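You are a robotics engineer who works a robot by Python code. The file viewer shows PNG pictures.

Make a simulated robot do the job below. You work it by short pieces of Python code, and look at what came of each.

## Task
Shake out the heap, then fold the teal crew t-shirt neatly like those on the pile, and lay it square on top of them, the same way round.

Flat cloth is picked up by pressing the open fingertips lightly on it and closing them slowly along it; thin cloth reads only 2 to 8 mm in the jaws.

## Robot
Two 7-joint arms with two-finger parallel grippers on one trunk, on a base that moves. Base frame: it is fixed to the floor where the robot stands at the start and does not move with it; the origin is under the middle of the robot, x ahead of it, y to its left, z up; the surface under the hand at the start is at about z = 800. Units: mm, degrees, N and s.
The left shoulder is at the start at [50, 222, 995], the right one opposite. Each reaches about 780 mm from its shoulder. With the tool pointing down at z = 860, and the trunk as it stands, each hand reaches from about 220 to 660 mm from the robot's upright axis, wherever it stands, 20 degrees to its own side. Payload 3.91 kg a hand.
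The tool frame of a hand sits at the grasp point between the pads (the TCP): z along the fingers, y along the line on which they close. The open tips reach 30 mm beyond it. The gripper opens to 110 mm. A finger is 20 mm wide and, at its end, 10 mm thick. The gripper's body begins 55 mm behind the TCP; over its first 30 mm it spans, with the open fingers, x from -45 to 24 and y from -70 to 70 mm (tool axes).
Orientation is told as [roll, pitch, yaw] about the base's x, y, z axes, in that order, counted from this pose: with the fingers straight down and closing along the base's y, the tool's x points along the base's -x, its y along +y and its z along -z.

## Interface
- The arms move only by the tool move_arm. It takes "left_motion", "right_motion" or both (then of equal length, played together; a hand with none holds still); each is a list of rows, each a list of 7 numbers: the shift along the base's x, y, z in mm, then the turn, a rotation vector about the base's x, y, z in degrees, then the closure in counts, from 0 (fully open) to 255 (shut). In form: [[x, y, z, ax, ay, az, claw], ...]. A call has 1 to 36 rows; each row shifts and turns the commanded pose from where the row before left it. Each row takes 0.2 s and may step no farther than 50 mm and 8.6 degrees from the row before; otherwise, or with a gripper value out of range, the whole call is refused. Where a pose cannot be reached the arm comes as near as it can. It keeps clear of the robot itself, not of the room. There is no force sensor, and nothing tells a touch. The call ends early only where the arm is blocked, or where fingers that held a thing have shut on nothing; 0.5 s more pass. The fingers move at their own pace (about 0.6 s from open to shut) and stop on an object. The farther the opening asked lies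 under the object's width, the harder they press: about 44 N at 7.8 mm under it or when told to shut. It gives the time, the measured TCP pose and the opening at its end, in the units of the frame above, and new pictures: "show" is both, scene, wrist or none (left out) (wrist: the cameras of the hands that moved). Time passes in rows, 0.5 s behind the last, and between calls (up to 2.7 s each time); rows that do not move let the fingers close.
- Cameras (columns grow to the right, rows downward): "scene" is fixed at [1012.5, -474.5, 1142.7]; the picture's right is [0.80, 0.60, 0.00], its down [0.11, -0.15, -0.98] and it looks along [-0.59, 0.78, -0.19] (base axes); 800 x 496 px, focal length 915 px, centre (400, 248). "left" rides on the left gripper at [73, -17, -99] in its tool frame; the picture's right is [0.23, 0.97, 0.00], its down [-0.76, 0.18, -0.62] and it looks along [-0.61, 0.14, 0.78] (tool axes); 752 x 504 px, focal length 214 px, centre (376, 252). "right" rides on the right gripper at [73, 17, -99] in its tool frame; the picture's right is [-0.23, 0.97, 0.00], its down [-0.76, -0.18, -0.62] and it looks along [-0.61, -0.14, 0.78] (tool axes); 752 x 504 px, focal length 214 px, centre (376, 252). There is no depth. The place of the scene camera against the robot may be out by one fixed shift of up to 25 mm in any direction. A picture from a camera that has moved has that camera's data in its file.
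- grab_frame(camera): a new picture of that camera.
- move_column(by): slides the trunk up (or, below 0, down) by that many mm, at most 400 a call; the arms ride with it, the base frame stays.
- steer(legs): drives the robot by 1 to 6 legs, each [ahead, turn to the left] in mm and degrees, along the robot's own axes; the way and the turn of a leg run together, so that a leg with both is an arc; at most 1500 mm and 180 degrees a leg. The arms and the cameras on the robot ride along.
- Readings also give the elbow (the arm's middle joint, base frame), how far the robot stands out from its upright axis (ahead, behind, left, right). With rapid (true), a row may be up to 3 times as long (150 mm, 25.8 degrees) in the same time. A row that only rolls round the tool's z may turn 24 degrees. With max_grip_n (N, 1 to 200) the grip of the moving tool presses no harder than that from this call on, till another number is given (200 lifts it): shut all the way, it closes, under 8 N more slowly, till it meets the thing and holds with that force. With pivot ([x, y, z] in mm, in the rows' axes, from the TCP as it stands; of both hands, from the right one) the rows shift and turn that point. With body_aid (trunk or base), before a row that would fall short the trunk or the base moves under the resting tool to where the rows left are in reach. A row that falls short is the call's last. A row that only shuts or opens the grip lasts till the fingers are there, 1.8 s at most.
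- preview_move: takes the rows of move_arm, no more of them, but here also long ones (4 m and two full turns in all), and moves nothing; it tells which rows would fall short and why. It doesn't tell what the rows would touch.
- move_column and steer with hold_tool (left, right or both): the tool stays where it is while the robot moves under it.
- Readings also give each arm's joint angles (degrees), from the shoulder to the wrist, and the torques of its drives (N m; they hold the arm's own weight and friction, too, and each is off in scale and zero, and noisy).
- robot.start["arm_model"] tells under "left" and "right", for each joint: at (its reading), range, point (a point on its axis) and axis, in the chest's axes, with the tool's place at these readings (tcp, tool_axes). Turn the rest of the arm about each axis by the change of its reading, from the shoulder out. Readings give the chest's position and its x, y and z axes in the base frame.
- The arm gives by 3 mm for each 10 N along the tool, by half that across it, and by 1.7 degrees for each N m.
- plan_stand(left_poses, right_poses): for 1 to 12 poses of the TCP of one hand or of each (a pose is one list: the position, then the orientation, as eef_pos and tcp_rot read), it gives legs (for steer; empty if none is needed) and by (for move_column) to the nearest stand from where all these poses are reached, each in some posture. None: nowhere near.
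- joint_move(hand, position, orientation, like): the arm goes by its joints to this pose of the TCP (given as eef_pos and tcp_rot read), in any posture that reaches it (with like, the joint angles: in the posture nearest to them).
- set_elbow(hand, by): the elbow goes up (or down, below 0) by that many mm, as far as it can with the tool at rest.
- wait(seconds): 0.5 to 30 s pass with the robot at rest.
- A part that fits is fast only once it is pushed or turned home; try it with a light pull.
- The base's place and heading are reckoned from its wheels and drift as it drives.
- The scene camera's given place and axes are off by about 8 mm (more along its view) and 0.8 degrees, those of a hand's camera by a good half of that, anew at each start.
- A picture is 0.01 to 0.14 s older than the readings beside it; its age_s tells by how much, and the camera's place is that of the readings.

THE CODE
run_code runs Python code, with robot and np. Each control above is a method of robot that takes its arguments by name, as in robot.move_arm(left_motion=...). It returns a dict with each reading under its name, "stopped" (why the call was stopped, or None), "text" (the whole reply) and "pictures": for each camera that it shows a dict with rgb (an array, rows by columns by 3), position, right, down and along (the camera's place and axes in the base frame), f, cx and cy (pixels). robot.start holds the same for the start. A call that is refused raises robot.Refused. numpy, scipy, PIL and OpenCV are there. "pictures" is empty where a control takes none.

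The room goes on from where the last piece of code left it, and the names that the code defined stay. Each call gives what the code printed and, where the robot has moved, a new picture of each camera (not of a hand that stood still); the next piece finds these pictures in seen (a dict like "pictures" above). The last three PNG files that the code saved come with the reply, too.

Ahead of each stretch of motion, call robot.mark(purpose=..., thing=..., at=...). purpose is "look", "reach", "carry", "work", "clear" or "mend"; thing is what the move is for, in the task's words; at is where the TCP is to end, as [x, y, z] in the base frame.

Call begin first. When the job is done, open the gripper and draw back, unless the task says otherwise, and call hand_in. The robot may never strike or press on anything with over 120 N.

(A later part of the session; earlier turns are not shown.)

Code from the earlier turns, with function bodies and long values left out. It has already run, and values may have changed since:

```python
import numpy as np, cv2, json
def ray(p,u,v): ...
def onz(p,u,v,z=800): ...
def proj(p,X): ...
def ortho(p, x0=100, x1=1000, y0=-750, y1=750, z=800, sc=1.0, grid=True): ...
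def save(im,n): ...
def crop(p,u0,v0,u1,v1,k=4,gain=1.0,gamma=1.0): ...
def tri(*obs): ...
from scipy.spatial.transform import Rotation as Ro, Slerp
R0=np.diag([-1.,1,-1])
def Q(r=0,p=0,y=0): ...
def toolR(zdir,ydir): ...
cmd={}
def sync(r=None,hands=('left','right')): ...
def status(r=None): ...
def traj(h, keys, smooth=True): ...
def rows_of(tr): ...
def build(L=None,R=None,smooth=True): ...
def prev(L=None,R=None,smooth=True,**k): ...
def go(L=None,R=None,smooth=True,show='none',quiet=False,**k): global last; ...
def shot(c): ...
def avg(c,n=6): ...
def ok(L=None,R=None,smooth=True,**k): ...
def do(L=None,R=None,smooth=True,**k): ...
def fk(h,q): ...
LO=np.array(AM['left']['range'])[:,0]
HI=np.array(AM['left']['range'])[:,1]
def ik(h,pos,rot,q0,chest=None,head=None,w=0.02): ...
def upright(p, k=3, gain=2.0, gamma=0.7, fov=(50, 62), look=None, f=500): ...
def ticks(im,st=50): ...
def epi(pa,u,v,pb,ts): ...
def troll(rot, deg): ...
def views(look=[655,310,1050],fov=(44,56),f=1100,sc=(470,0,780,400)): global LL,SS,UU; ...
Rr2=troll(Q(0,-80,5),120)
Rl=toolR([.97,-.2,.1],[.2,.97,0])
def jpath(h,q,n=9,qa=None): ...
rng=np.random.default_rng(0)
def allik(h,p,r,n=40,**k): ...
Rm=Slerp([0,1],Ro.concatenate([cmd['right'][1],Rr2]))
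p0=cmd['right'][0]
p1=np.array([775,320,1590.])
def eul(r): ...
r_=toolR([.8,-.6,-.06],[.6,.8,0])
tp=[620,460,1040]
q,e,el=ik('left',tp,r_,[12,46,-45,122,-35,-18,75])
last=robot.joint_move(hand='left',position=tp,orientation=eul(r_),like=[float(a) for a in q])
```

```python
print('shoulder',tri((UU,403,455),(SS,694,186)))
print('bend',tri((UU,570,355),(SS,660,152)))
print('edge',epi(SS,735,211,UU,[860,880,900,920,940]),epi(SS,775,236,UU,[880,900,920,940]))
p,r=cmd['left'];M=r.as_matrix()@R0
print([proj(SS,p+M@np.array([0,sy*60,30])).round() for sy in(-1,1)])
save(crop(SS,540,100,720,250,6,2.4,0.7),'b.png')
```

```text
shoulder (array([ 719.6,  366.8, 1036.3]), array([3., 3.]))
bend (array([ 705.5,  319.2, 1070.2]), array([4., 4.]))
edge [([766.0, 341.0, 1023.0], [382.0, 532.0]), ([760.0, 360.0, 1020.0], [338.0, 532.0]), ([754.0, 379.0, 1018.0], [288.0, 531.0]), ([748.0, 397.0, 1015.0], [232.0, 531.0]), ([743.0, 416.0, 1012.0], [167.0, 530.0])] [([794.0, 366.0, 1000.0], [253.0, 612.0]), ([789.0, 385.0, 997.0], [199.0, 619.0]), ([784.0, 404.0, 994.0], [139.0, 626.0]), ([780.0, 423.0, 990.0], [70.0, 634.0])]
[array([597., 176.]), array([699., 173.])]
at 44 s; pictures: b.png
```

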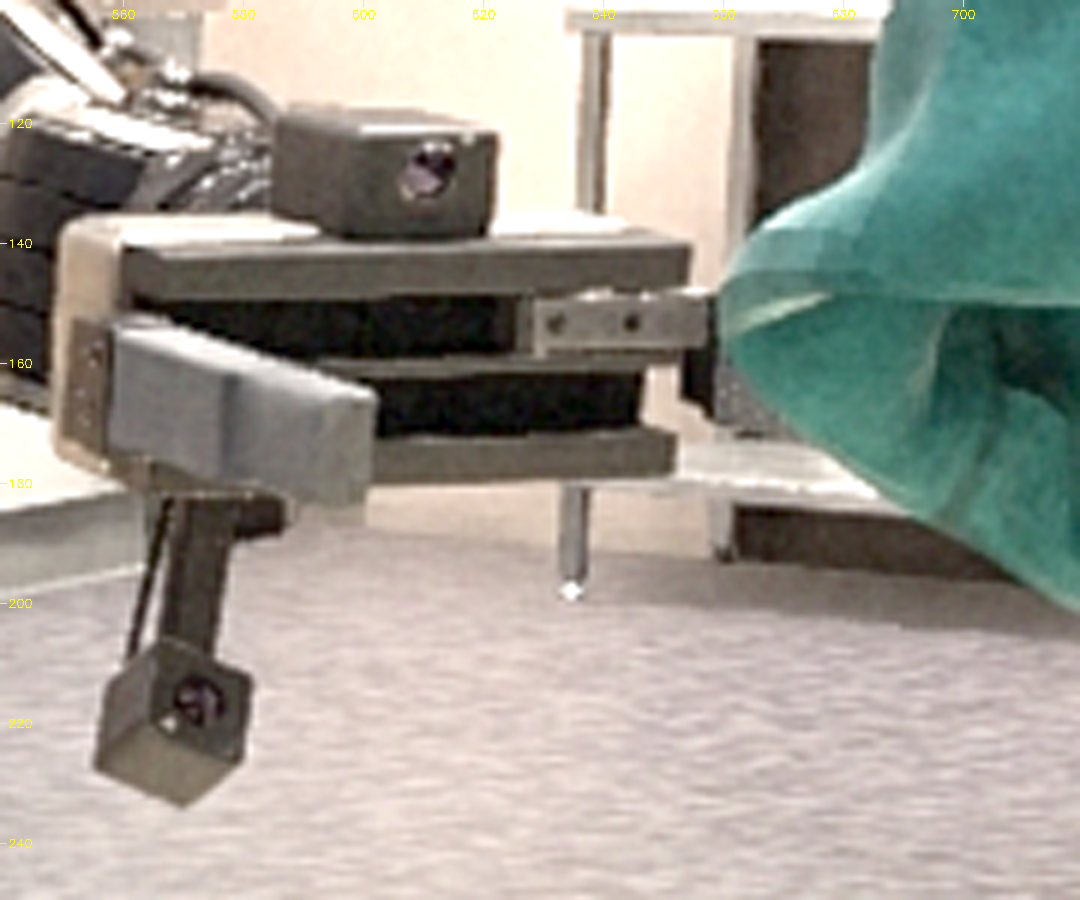

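```python
Rl=toolR([1,0.03,.16],[0,1,0])
robot.mark(purpose='reach',thing='shoulder of the t-shirt',at=[728,368,1043])
do(L=[(6,(640,372,1029),Rl,25),(5,(728,368,1043),Rl,45)])
LL,SS=avg('left',3),avg('scene',3)
save(crop(LL,230,60,530,320,4,2.4,0.7),'a.png');save(crop(SS,600,90,800,260,5,2.4,0.7),'b.png')
```

```text
t 46.3 stopped None base [167.8, 369.9, -1.1] chest [172.1, 369.4, 1235.3] out [640.0, 290.0, 290.0, 290.0]
  left [728.6, 367.8, 1042.9] [-179.6, -80.7, -178.7] w 92.0 cmd [ 728.  368. 1043.] q [22.4, 0.4, -46.9, 88.2, -74.3, -50.4, 80.6] elb [352.0, 575.0, 965.0]
  right [774.6, 319.9, 1590.4] [78.6, 29.1, -90.2] w 5.3 cmd [ 775.  320. 1590.] q [142.3, 3.7, -105.1, 43.7, -93.5, 54.5, -18.3] elb [404.0, 143.0, 1468.0]
at 46 s; pictures: scene, left, a.png, b.png
```

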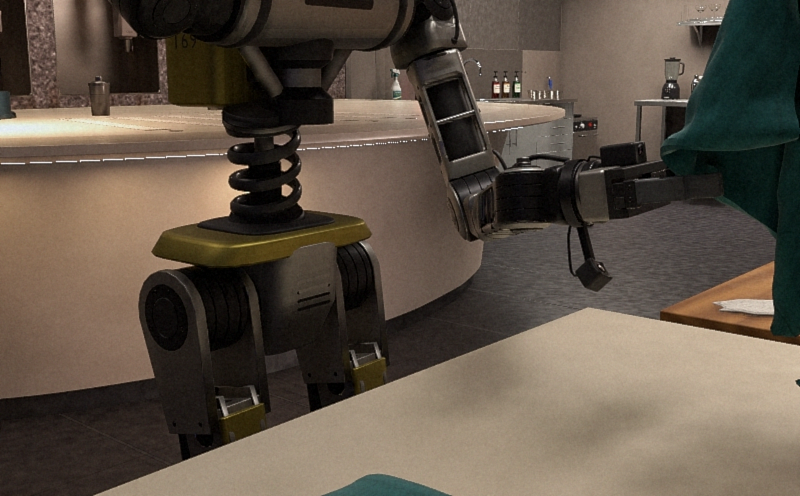

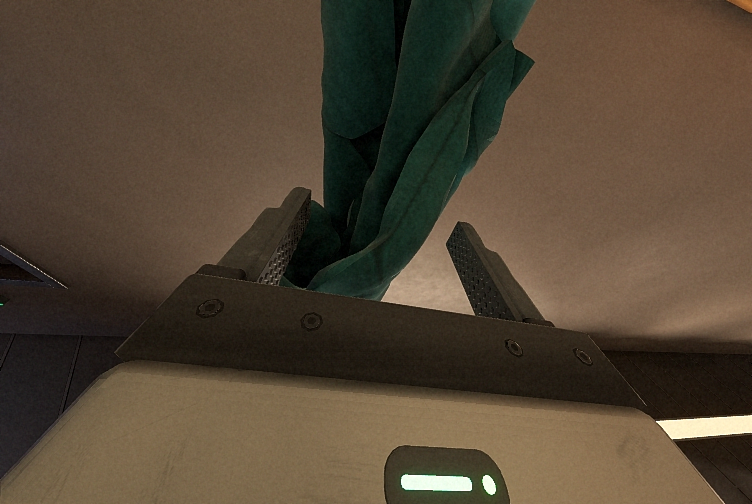

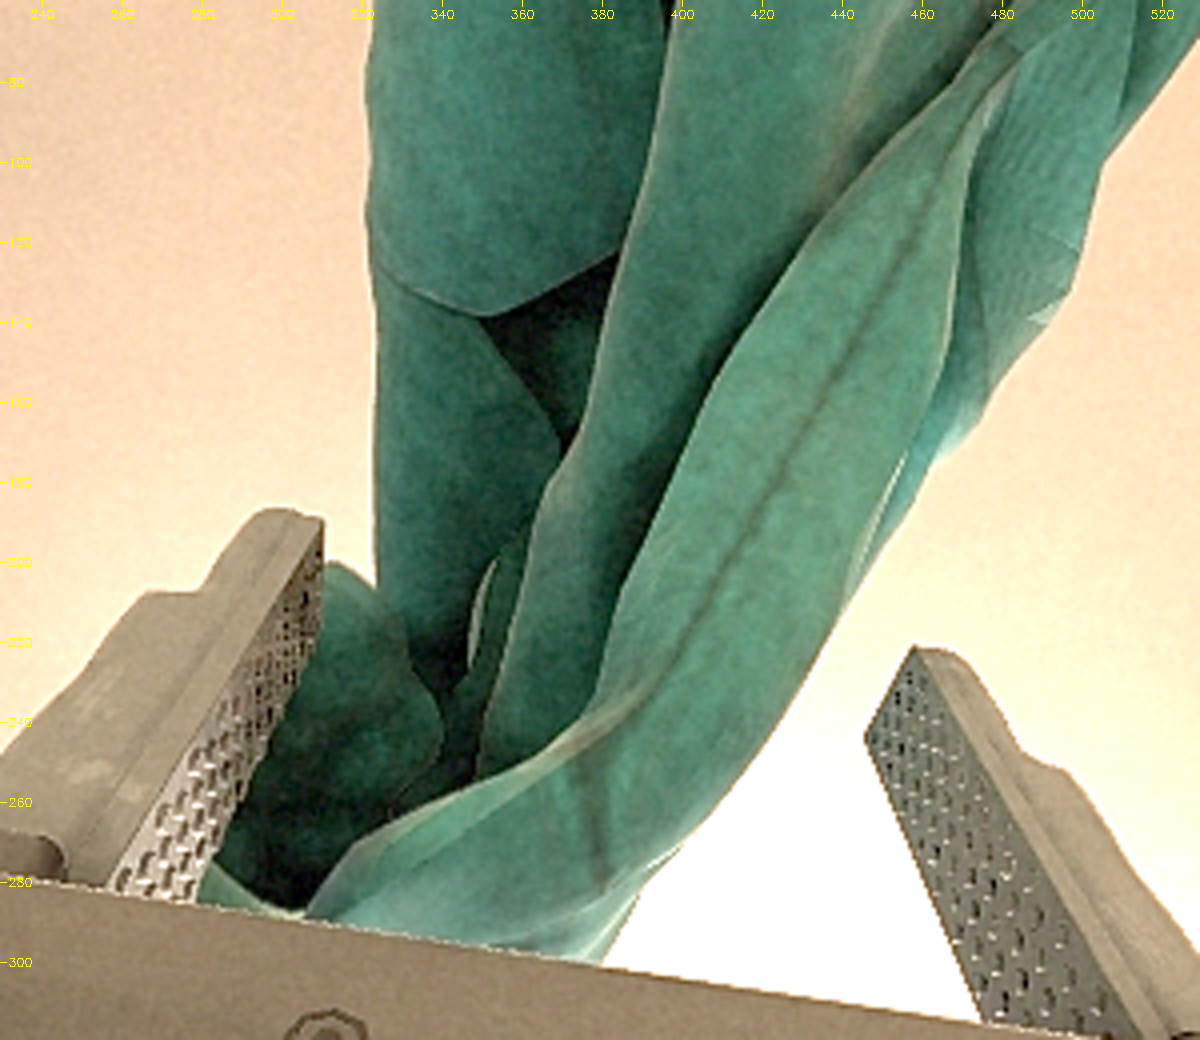

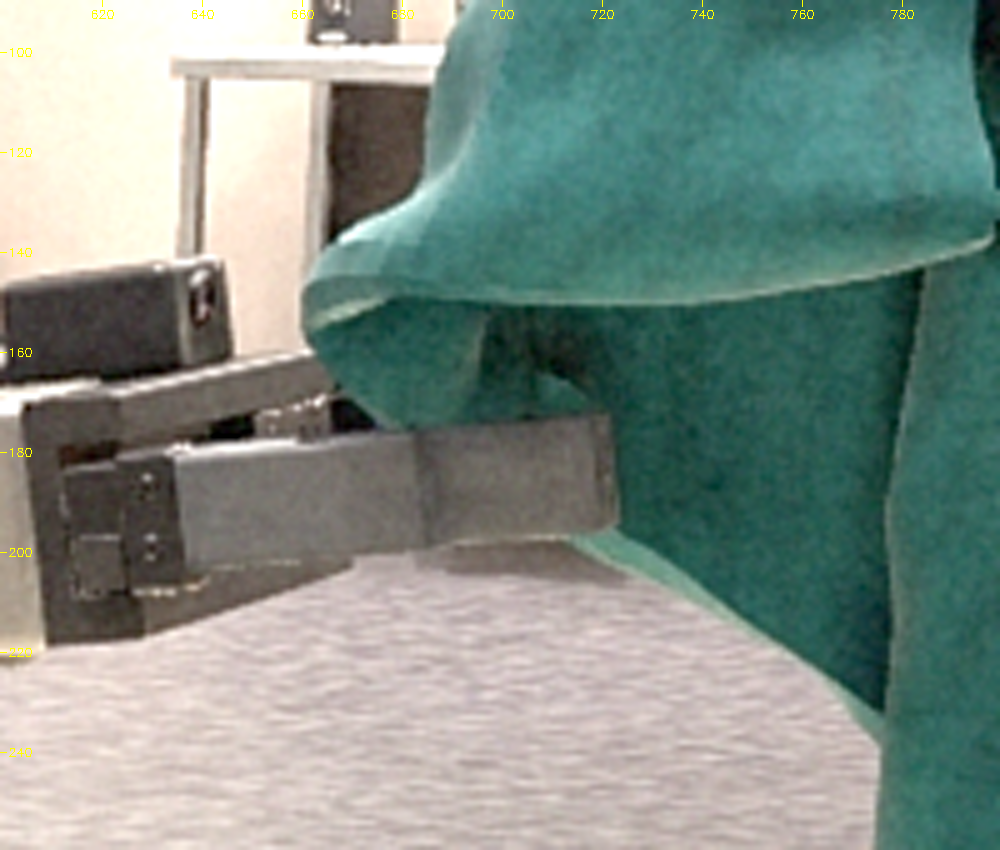

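```python
do(L=[(1,(730,369,1044),None,100),(3,None,None,255),(1,None,None,255)])
LL,SS=avg('left',3),avg('scene',3)
save(crop(LL,230,60,530,320,4,2.4,0.7),'a.png');save(crop(SS,600,90,800,260,5,2.4,0.7),'b.png')
```

```text
t 53.0 stopped None base [167.8, 369.9, -1.1] chest [172.1, 369.4, 1235.3] out [640.0, 290.0, 290.0, 290.0]
  left [730.5, 369.2, 1043.2] [-179.7, -80.8, -178.7] w 3.4 cmd [ 730.  369. 1044.] q [22.6, 0.5, -46.7, 88.2, -74.0, -50.1, 80.4] elb [353.0, 576.0, 966.0]
  right [774.6, 319.9, 1590.4] [78.6, 29.2, -90.2] w 5.3 cmd [ 775.  320. 1590.] q [142.3, 3.7, -105.1, 43.6, -93.5, 54.5, -18.3] elb [404.0, 143.0, 1468.0]
at 53 s; pictures: scene, left, a.png, b.png
```

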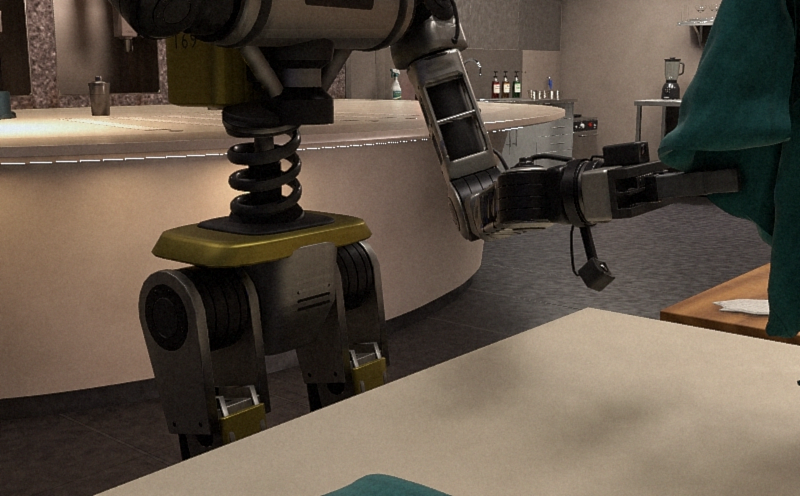

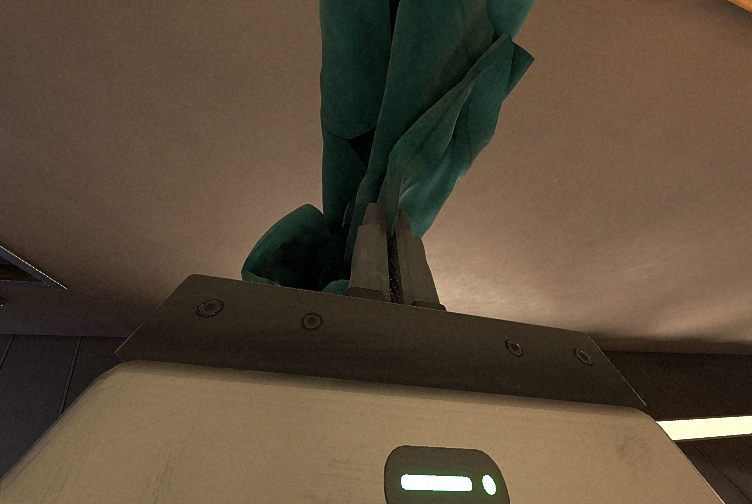

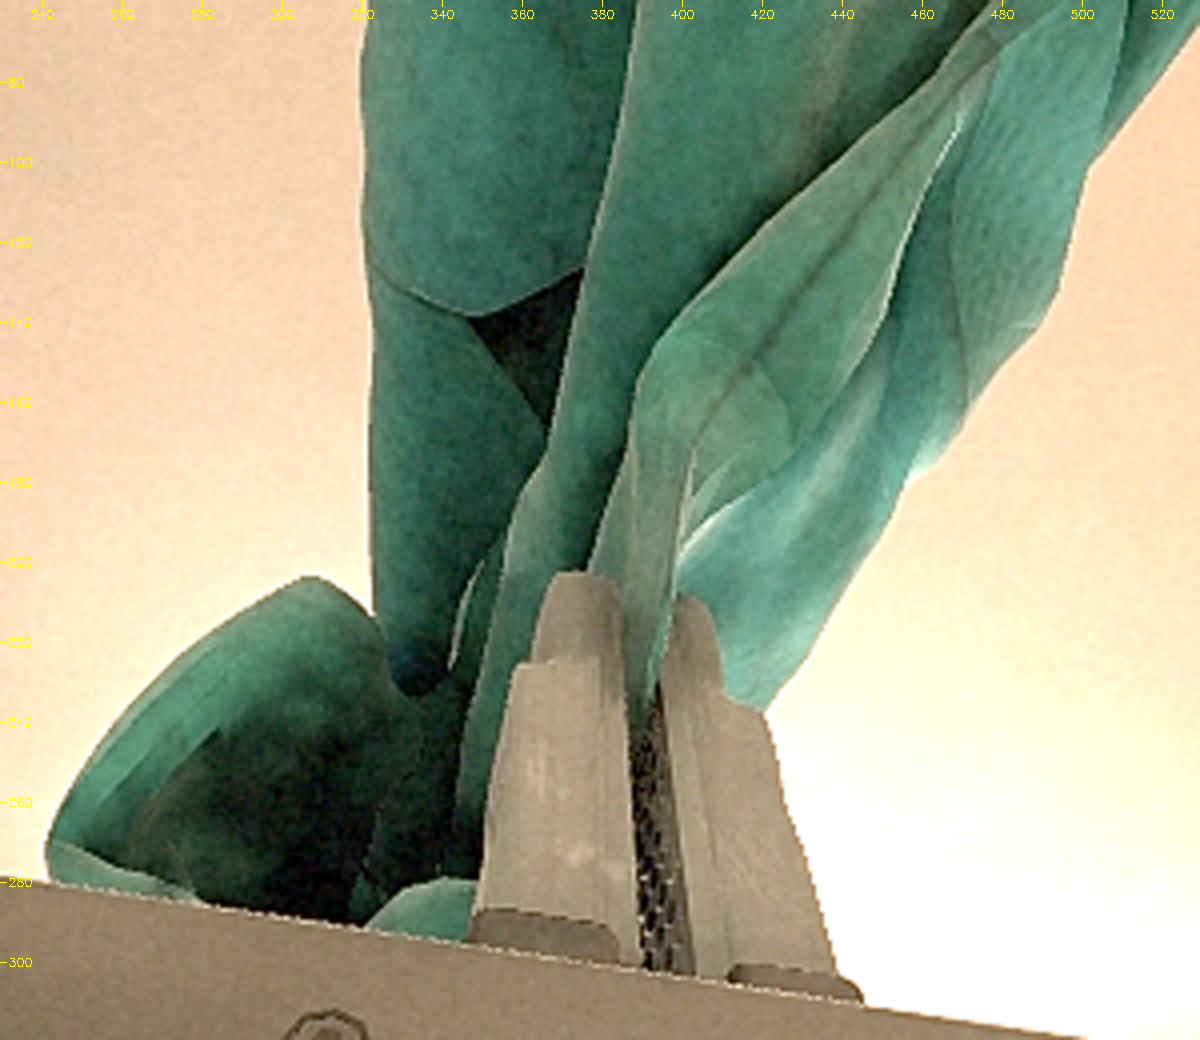

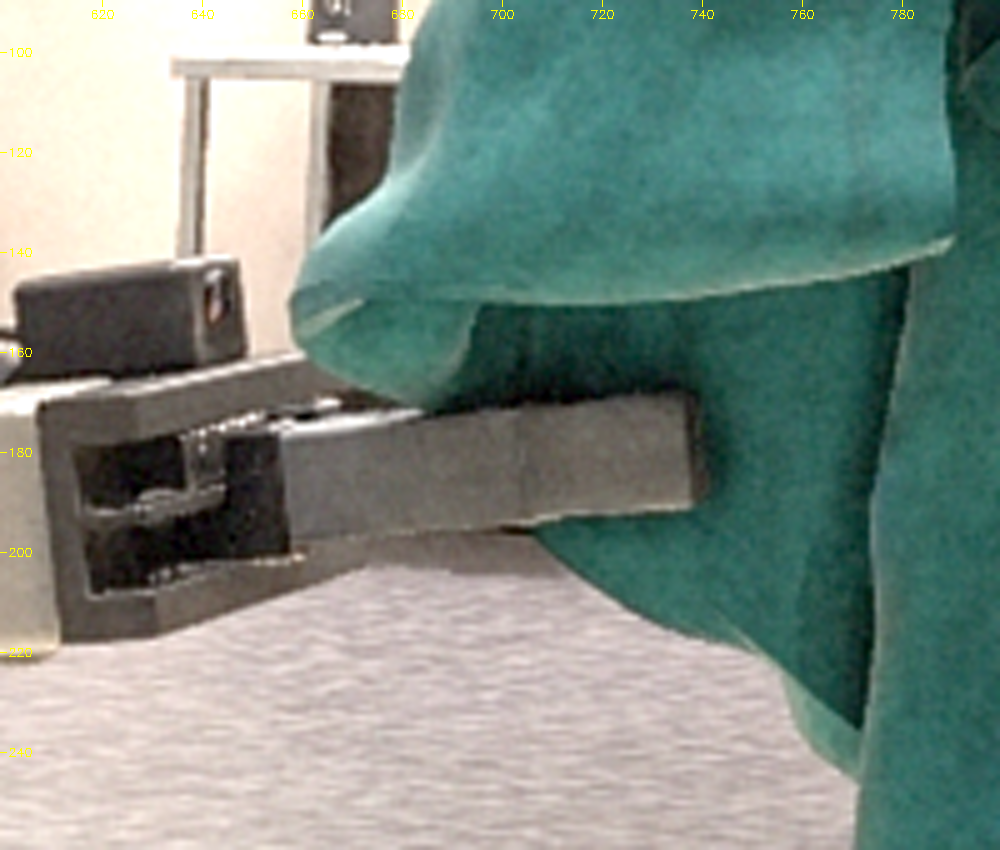

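```python
def tilt(deg,yaw=-90): return Ro.from_euler('y',-deg,degrees=True)*Q(0,0,yaw)
def sl(a,b,s): return Slerp([0,1],Ro.concatenate([a,b]))(s)
Rh=tilt(35)
l0,r0=cmd['left'],cmd['right']
L=[(5,(700,500,1100),sl(l0[1],Rh,.25),255),(8,(640,630,1330),sl(l0[1],Rh,.7),255),(6,(610,645,1490),Rh,255)]
R=[(5,(740,260,1575),sl(r0[1],Rh,.25),255),(8,(650,155,1530),sl(r0[1],Rh,.7),255),(6,(610,110,1490),Rh,255)]
kw,trs=build(L,R)
def tips(tr,d=15): return tr[0]+d*(tr[1].as_matrix()@R0)[:,:,2]
print(np.linalg.norm(tips(trs['left'])-tips(trs['right']),axis=1).round())
print(ok(L,R))
```

```text
[545. 542. 538. 535. 531. 528. 524. 519. 514. 511. 509. 510. 511. 512.
 512. 515. 519. 524. 529. 535.]
True
at 53 s; pictures: scene
```

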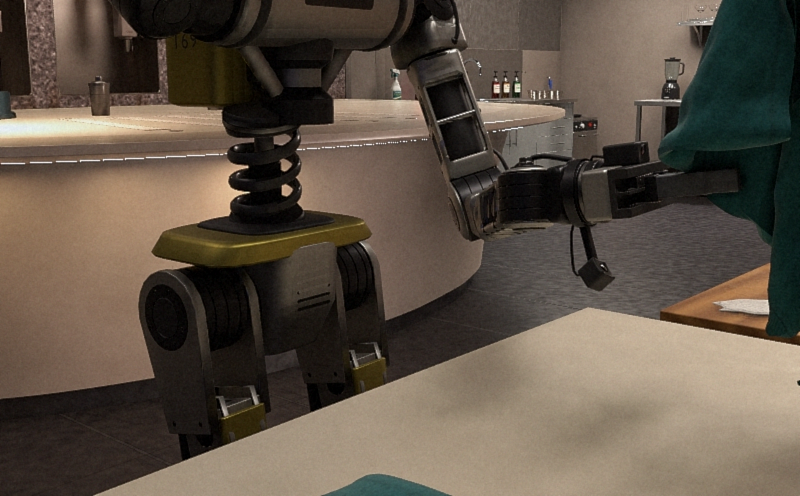

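```python
robot.mark(purpose='work',thing='t-shirt (spread it to shake it out)',at=[610,645,1490])
do(L,R)
```

```text
t 57.3 stopped None base [167.8, 369.8, -1.1] chest [171.9, 369.4, 1235.0] out [470.0, 290.0, 470.0, 460.0]
  left [610.0, 644.9, 1489.8] [34.9, 0.1, -90.2] w 3.0 cmd [ 610.  645. 1490.] q [137.9, 41.4, -75.5, 72.0, 92.0, -115.2, -57.2] elb [384.0, 770.0, 1413.0]
  right [609.1, 110.4, 1491.5] [35.0, -0.1, -89.8] w 5.3 cmd [ 610.  110. 1490.] q [151.6, 37.8, -100.7, 70.7, -71.5, 102.0, -58.1] elb [335.0, -23.0, 1451.0]
at 57 s; pictures: scene, right, left
```

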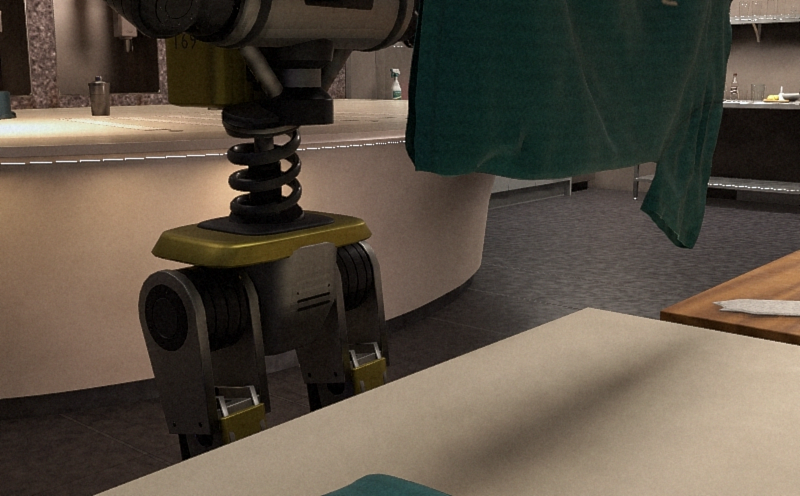

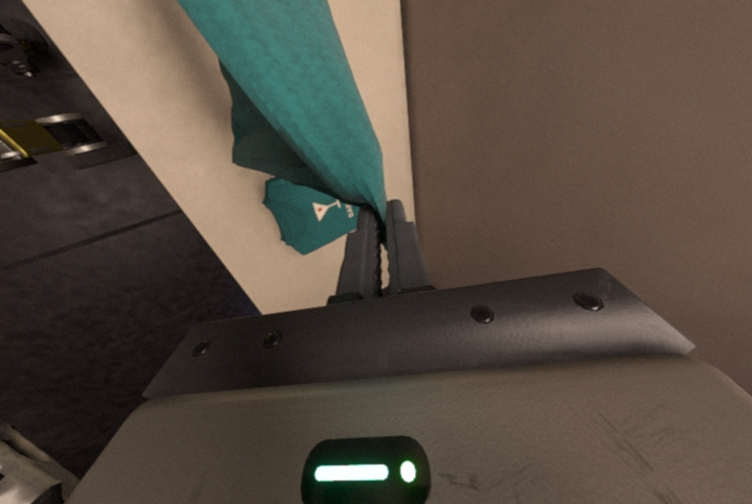

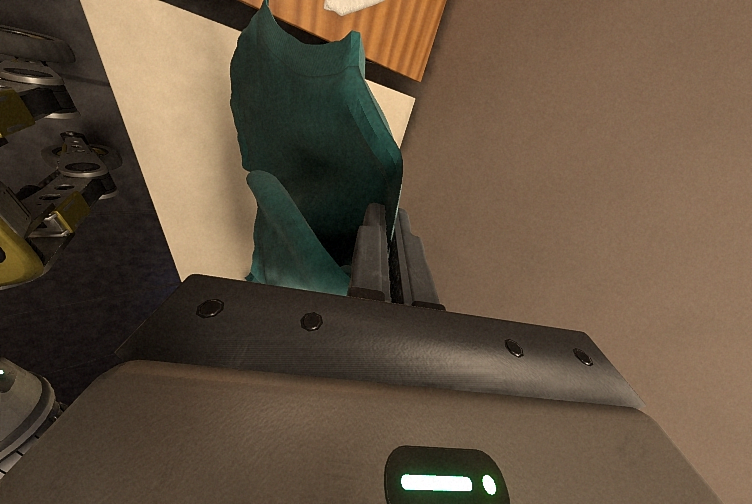

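```python
LL,RR,SS=avg('left',4),avg('right',4),avg('scene',4)
def onx(p,u,v,x):
    o,d=ray(p,u,v); return (o+d*(x-o[0])/d[0]).round()
save(crop(SS,380,0,760,270,4,2.4,0.7),'a.png');save(crop(LL,200,0,460,310,4,2.4,0.7),'b.png');save(crop(RR,170,0,430,310,4,2.0,0.7),'c.png')
for uv in [(415,170),(407,150),(421,0),(655,163),(642,210),(688,247),(722,120),(731,10)]: print(uv,onx(SS,*uv,610),onx(SS,*uv,630))
print(tri((SS,415,170),(RR,233,162)))
print(last['left_joint torques'],last['right_joint torques'])
```

```text
(415, 170) [ 610.   75. 1072.] [ 630.   48. 1075.]
(407, 150) [ 610.   65. 1087.] [ 630.   39. 1090.]
(421, 0) [ 610.   82. 1195.] [ 630.   55. 1192.]
(655, 163) [ 610.  544. 1041.] [ 630.  493. 1046.]
(642, 210) [610. 513. 990.] [630. 463. 997.]
(688, 247) [610. 670. 923.] [630. 613. 934.]
(722, 120) [ 610.  771. 1081.] [ 630.  709. 1084.]
(731, 10) [ 610.  778. 1224.] [ 630.  716. 1220.]
(array([ 572.8,  127.8, 1064.8]), array([0.8, 0.8]))
[8.95, -3.21, 3.56, -1.8, -0.28, 0.59, 0.02] [9.51, -4.56, 2.97, -1.87, -0.27, -0.46, 0.01]
at 60 s; pictures: a.png, b.png, c.png
```

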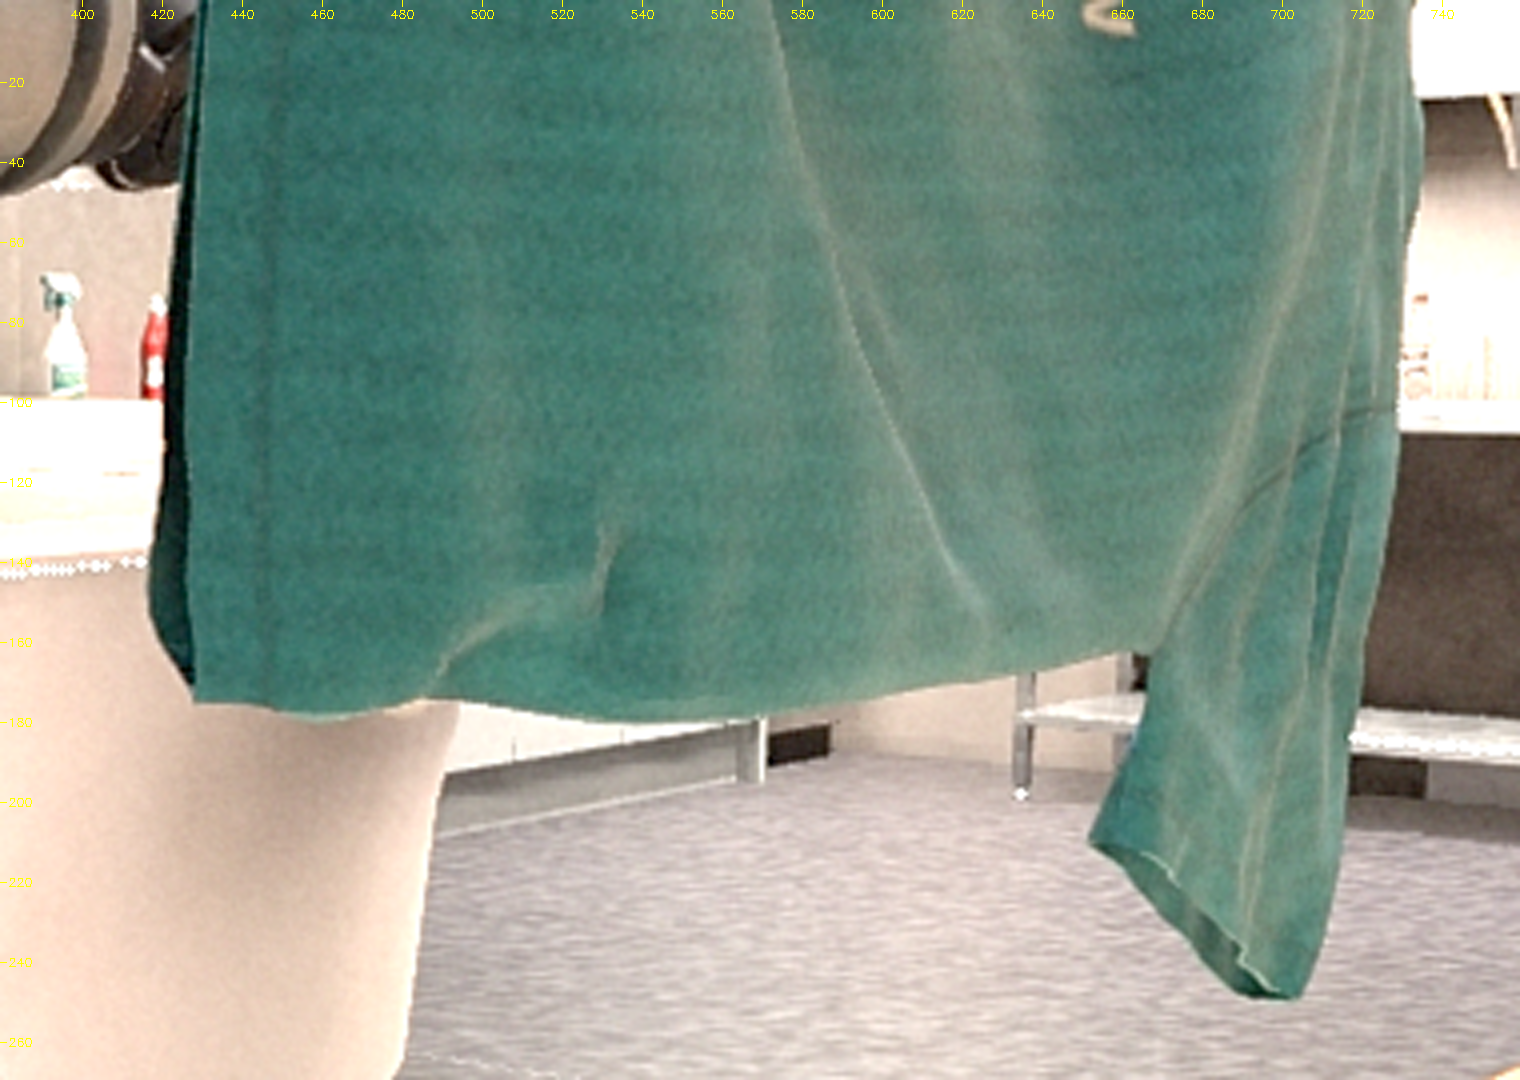

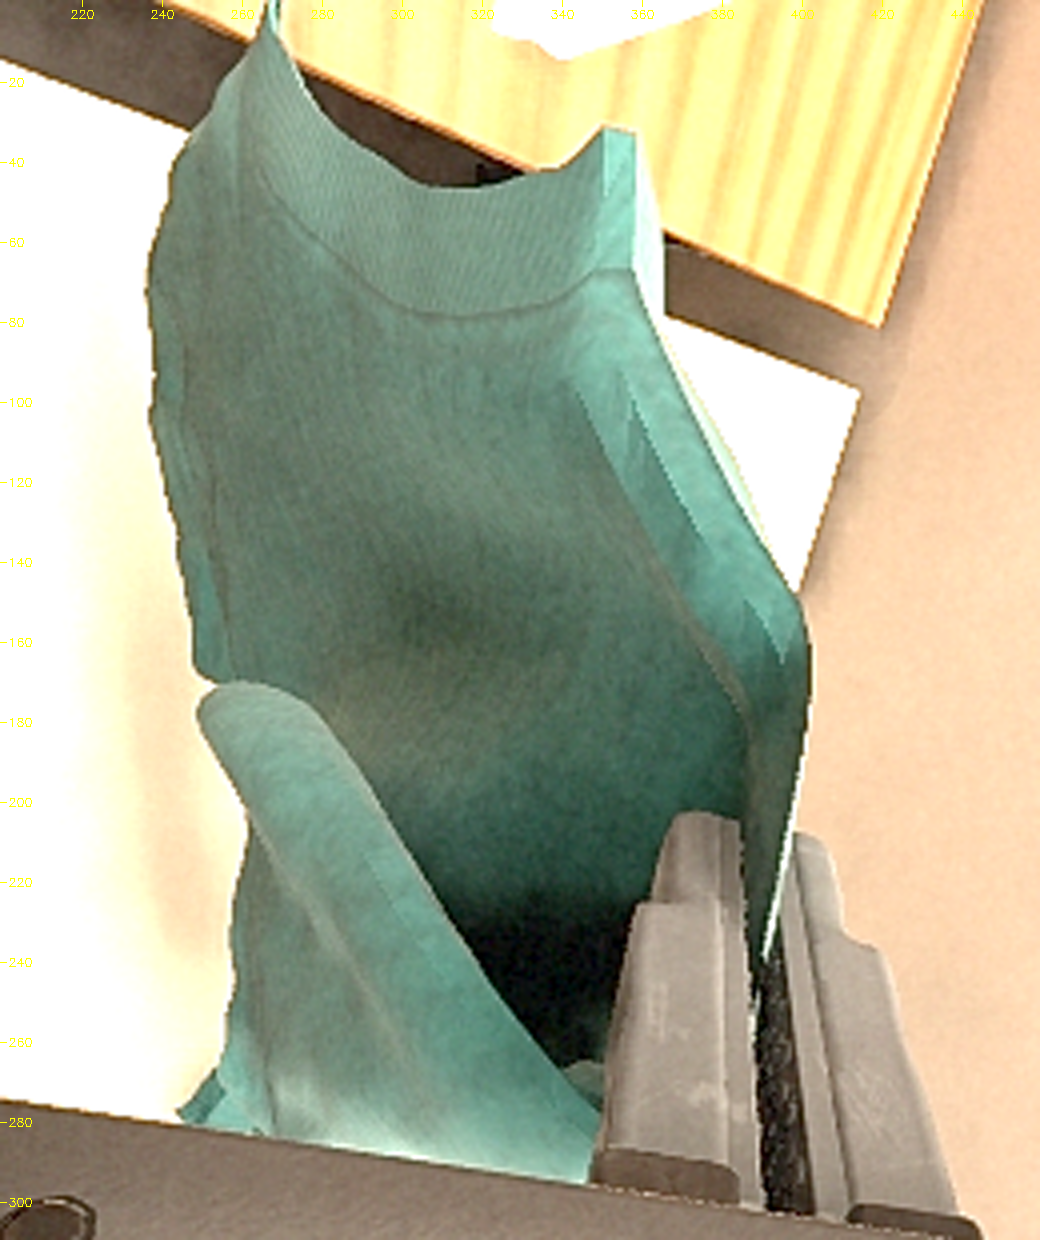

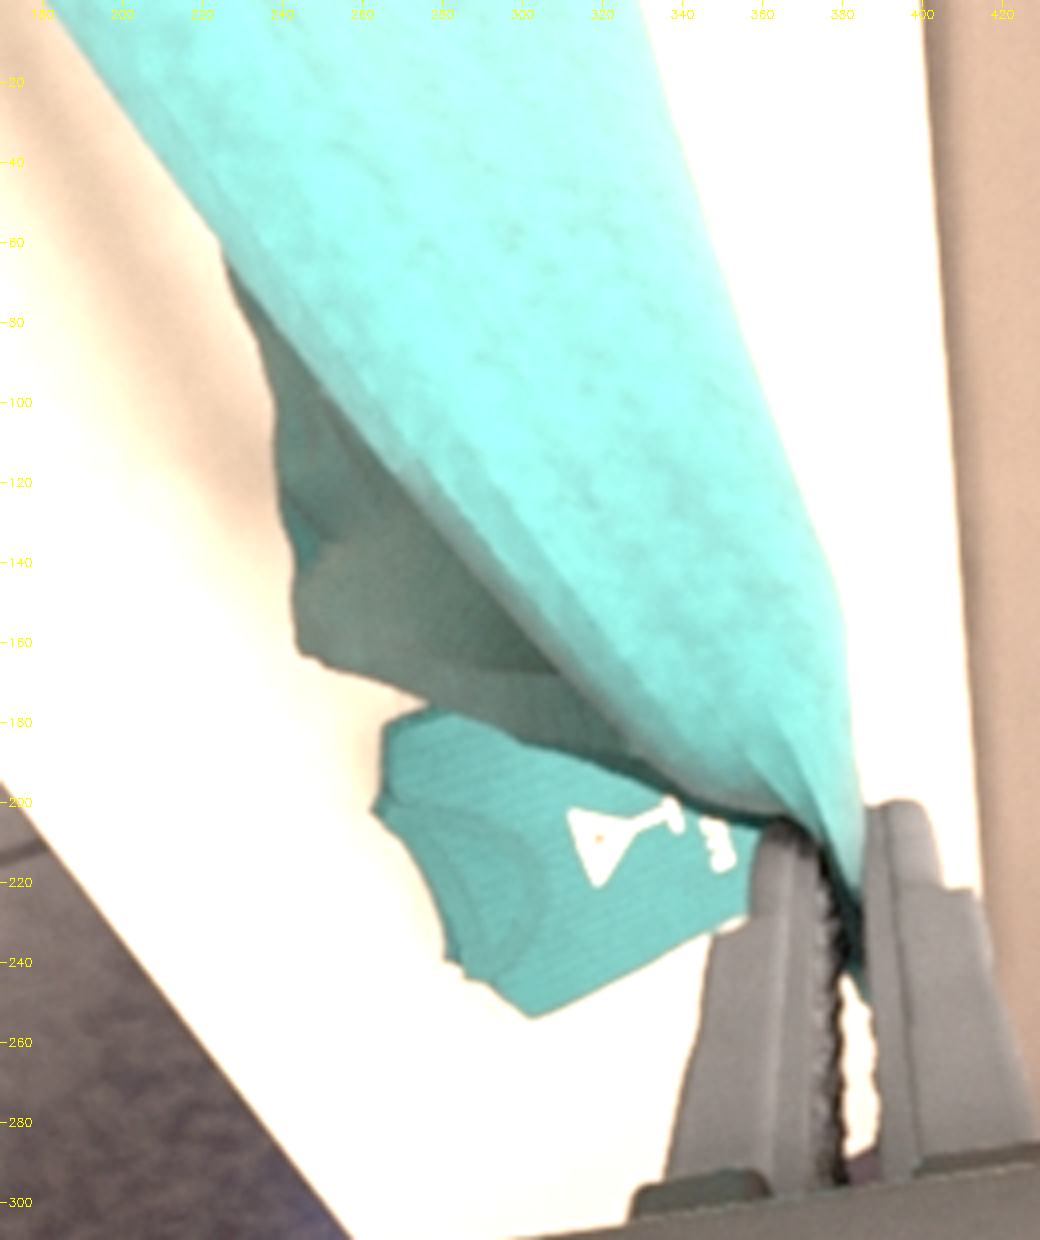

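```python
Rh=tilt(38)
robot.mark(purpose='work',thing='t-shirt (shake it out)',at=[560,655,1470])
def shake(y):
    k=[(3,(570,y,1470),Rh,255)]
    for i in range(3):
        k+=[(1,(625,y,1385),Rh,255),(1,None,None,255),(1,(570,y,1470),Rh,255),(1,None,None,255)]
    return k
do(shake(655),shake(92),smooth=False,rapid=True)
LL,RR,SS=avg('left',2),avg('right',2),avg('scene',2)
print(last['left_joint torques'],last['right_joint torques'])
```

```text
t 64.0 stopped None base [167.8, 369.9, -1.1] chest [172.3, 369.3, 1235.1] out [430.0, 290.0, 510.0, 500.0]
  left [572.1, 654.8, 1469.0] [37.7, 0.2, -90.1] w 3.0 cmd [ 570.  655. 1470.] q [146.6, 51.4, -86.1, 87.2, 100.7, -109.6, -51.4] elb [340.0, 808.0, 1404.0]
  right [572.1, 91.8, 1469.8] [37.9, -0.1, -89.8] w 5.3 cmd [ 570.   92. 1470.] q [155.6, 48.1, -101.0, 86.2, -71.8, 100.6, -52.9] elb [305.0, -64.0, 1428.0]
[7.19, -4.35, 3.67, -3.0, -0.44, 0.53, -0.1] [8.1, -6.29, 3.06, -2.33, -0.4, -0.52, -0.02]
at 65 s; pictures: scene, right, left
```

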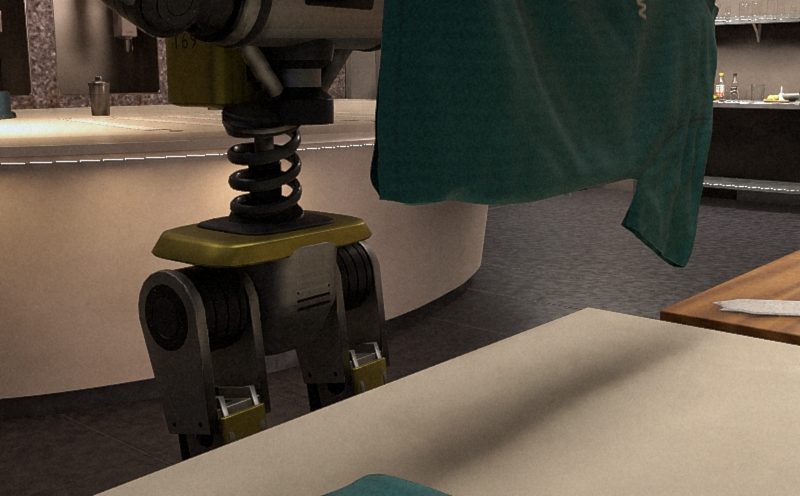

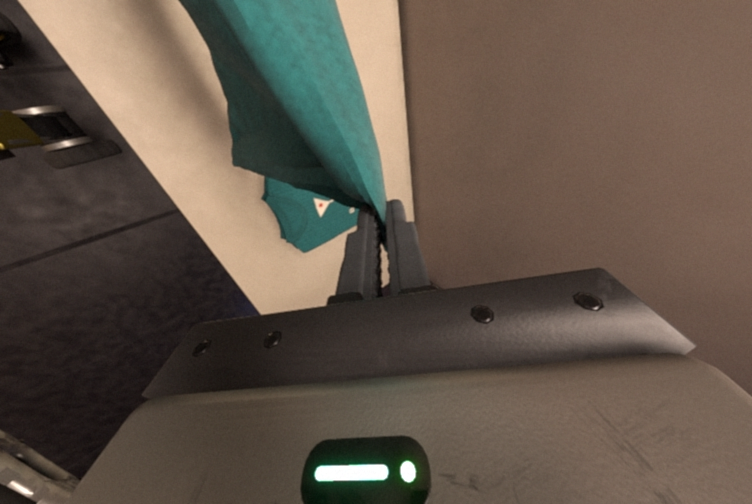

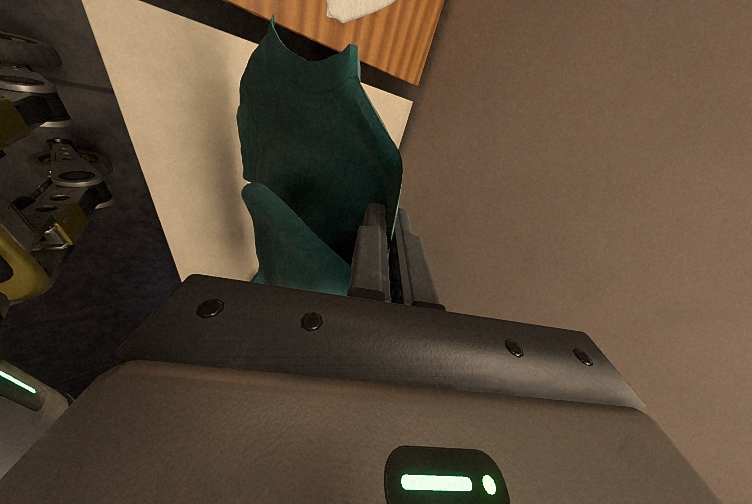

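```python
for x0,t0 in [(410,15),(410,25),(410,35),(420,45)]:
    def lay(y): return [(6,(x0+10,y,1400),tilt(t0),255),(3,(x0,y,1352),tilt(t0),255),(12,(x0+290,y,1070),tilt(35),255)]
    print(x0,t0,ok(lay(650),lay(85)))
print(robot.plan_stand(left_poses=[[945,650,835]+eul(tilt(42)),[760,650,850]+eul(tilt(30))],right_poses=[[960,85,835]+eul(tilt(42)),[830,85,850]+eul(tilt(42))])['text'])
```

```text
left_motion step too long 53.1 3.8
right_motion step too long 53.1 3.8
left hand would fall short: row 4, 5, 6, 7, 8, 9 (row 4: joint 1, 6 at its end (1 is at the shoulder); short by 10.0 mm and 1.0 degrees; another posture of the arm reaches the last pose; with body_aid the robot looks for a place from which the rows are in reach)
right hand would fall short: row 5, 6, 7 (row 5: joint 1, 6 at its end (1 is at the shoulder); short by 10.0 mm and 2.0 degrees; another posture of the arm reaches the last pose; with body_aid the robot looks for a place from which the rows are in reach)
410 15 False
left_motion step too long 53.1 2.2
right_motion step too long 53.1 2.2
left hand would fall short: row 5, 6, 7 (row 5: joint 1, 6 at its end (1 is at the shoulder); short by 8.0 mm and 1.0 degrees; another posture of the arm reaches the last pose; with body_aid the robot looks for a place from which the rows are in reach)
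410 25 False
left_motion step too long 53.1 0.5
right_motion step too long 53.1 0.5
410 35 False
left_motion step too long 53.1 1.2
right_motion step too long 53.1 1.2
left hand would fall short: row 13, 14, 15, 16 (row 13: joint 4 at its end (1 is at the shoulder); short by 10.0 mm and 0.0 degrees; another posture of the arm reaches the last pose; with body_aid the robot looks for a place from which the rows are in reach)
right hand would fall short: row 14 (row 14: joint 4 at its end (1 is at the shoulder); short by 20.0 mm and 0.0 degrees; another posture of the arm reaches the last pose; with body_aid the robot looks for a place from which the rows are in reach)
420 45 False
legs: [[75.0, 0.0]]
by: -200.0
at 67 s; pictures: scene
```

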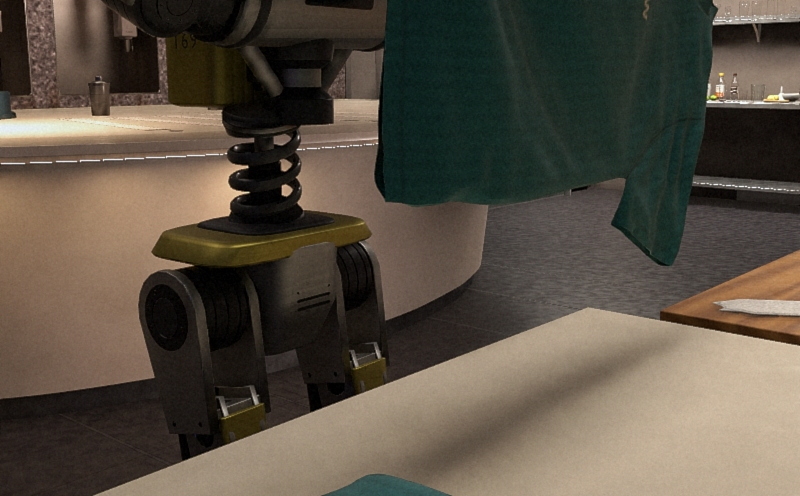

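```python
SS,LL=avg('scene',2),avg('left',2)
print(onx(SS,668,266,590),onx(SS,626,178,590),onx(SS,385,202,590))
def lay(y): return [(6,(402,y,1410),tilt(35),255),(2,(402,y,1382),tilt(35),255),(2,(418,y,1350),tilt(35),255),(12,(700,y,1075),tilt(35),255)]
robot.mark(purpose='work',thing='t-shirt (lay it flat, print down)',at=[700,646,1075])
do(lay(646),lay(81),smooth=False)
```

```text
[590. 657. 898.] [ 590.  510. 1025.] [ 590.   65. 1047.]
left hand would fall short: row 6 (row 6: joint 1, 6 at its end (1 is at the shoulder); short by 11.0 mm and 0.0 degrees; another posture of the arm reaches the last pose; with body_aid the robot looks for a place from which the rows are in reach)
Traceback (most recent call last):
  File "code35", line 6, in <module>
    do(lay(646),lay(81),smooth=False)
    ~~^^^^^^^^^^^^^^^^^^^^^^^^^^^^^^^
  File "code11", line 14, in do
    if not ok(L,R,smooth,rapid=k.get('rapid',False)): raise RuntimeError('not run')
                                                      ^^^^^^^^^^^^^^^^^^^^^^^^^^^^^
RuntimeError: not run
at 67 s; pictures: scene
```

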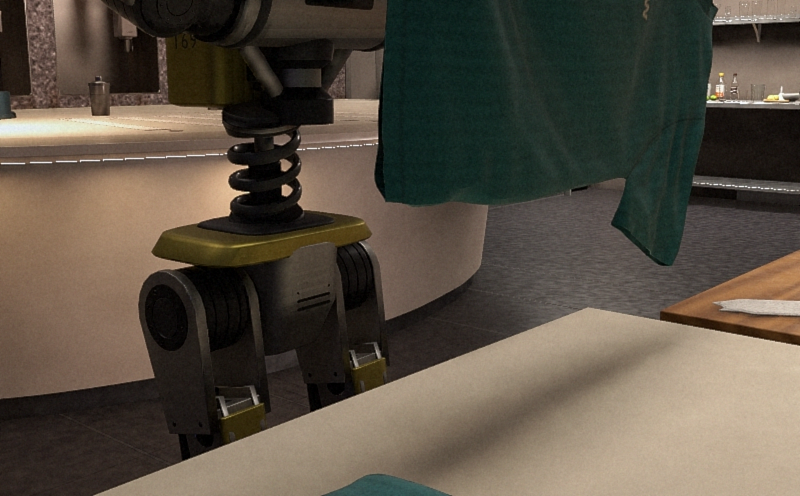

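```python
def lay(y): return [(6,(408,y,1405),tilt(41),255),(1,(408,y,1385),tilt(40),255),(2,(422,y,1352),tilt(37),255),(4,(515,y,1260),tilt(32),255),(8,(700,y,1078),tilt(35),255)]
do(lay(646),lay(81),smooth=False)
```

```text
t 72.6 stopped None base [167.8, 369.9, -1.1] chest [172.1, 369.4, 1235.0] out [560.0, 290.0, 540.0, 540.0]
  left [700.2, 646.1, 1077.3] [34.7, 0.2, -90.1] w 3.0 cmd [ 700.  646. 1078.] q [108.0, 61.6, -112.6, 109.7, 66.7, -59.4, -32.8] elb [384.1, 841.0, 1277.0]
  right [700.5, 81.1, 1078.9] [35.1, 0.0, -89.7] w 4.9 cmd [ 700.   81. 1078.] q [105.9, 60.0, -110.1, 107.4, -112.4, 58.3, -35.8] elb [374.0, -105.0, 1274.0]
at 73 s; pictures: scene, right, left
```

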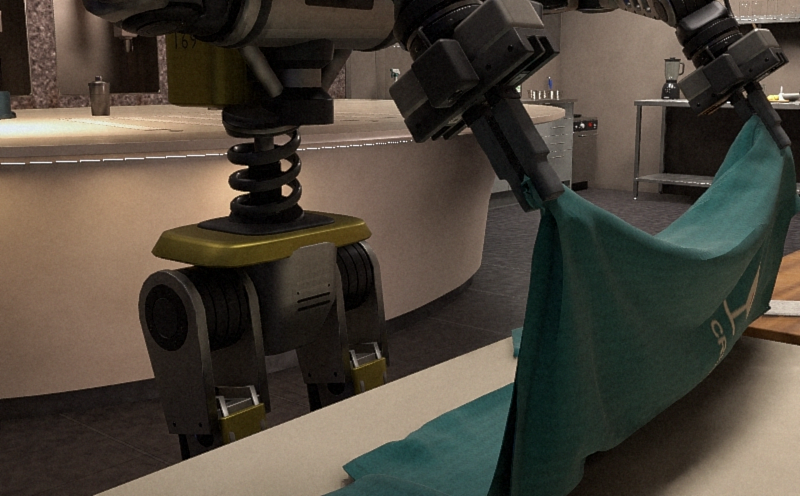

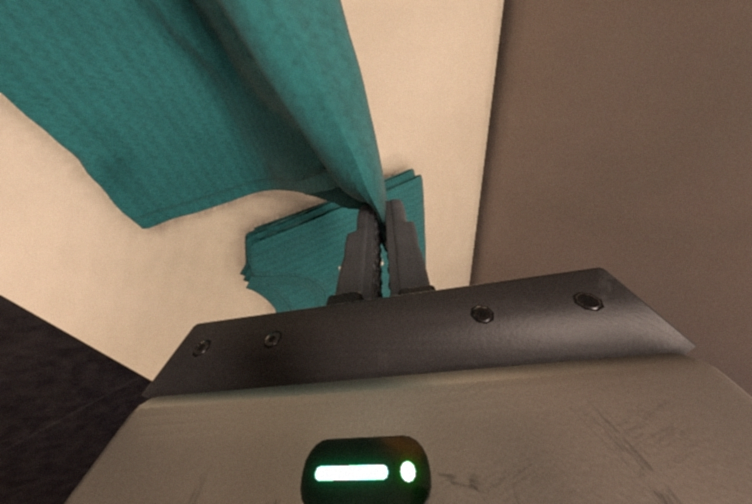

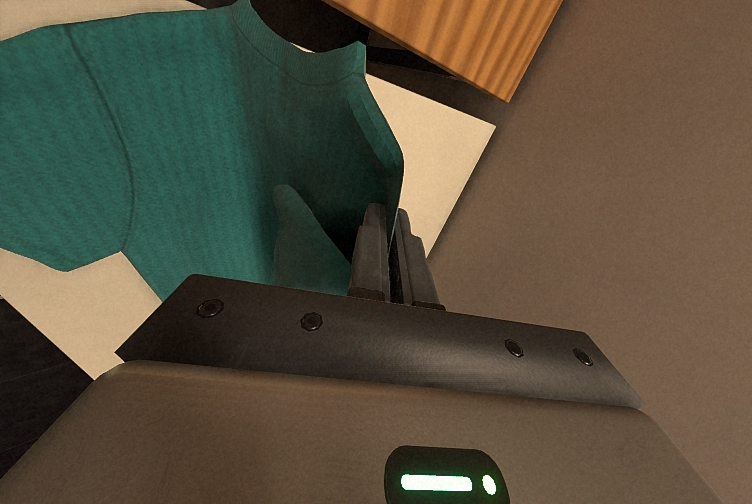

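```python
LL,RR,SS=avg('left',3),avg('right',3),avg('scene',3)
def br(im,g=1.5,ga=0.8): return (np.clip(im/255*g,0,1)**ga*255).astype(np.uint8)
def ob(p,*a,**k):
    q=dict(p);q['rgb']=br(p['rgb']);return ortho(q,*a,**k)
save(np.vstack([ob(LL,330,850,-100,850,z=805,sc=1.3),ob(RR,330,850,-100,850,z=805,sc=1.3)]),'a.png')
save(crop(SS,440,60,800,400,4,2.2,0.7),'b.png')
print(onx(SS,660,262,718),onx(SS,560,195,718))
```

```text
[718. 294. 979.] [ 718.  100. 1059.]
at 74 s; pictures: a.png, b.png
```

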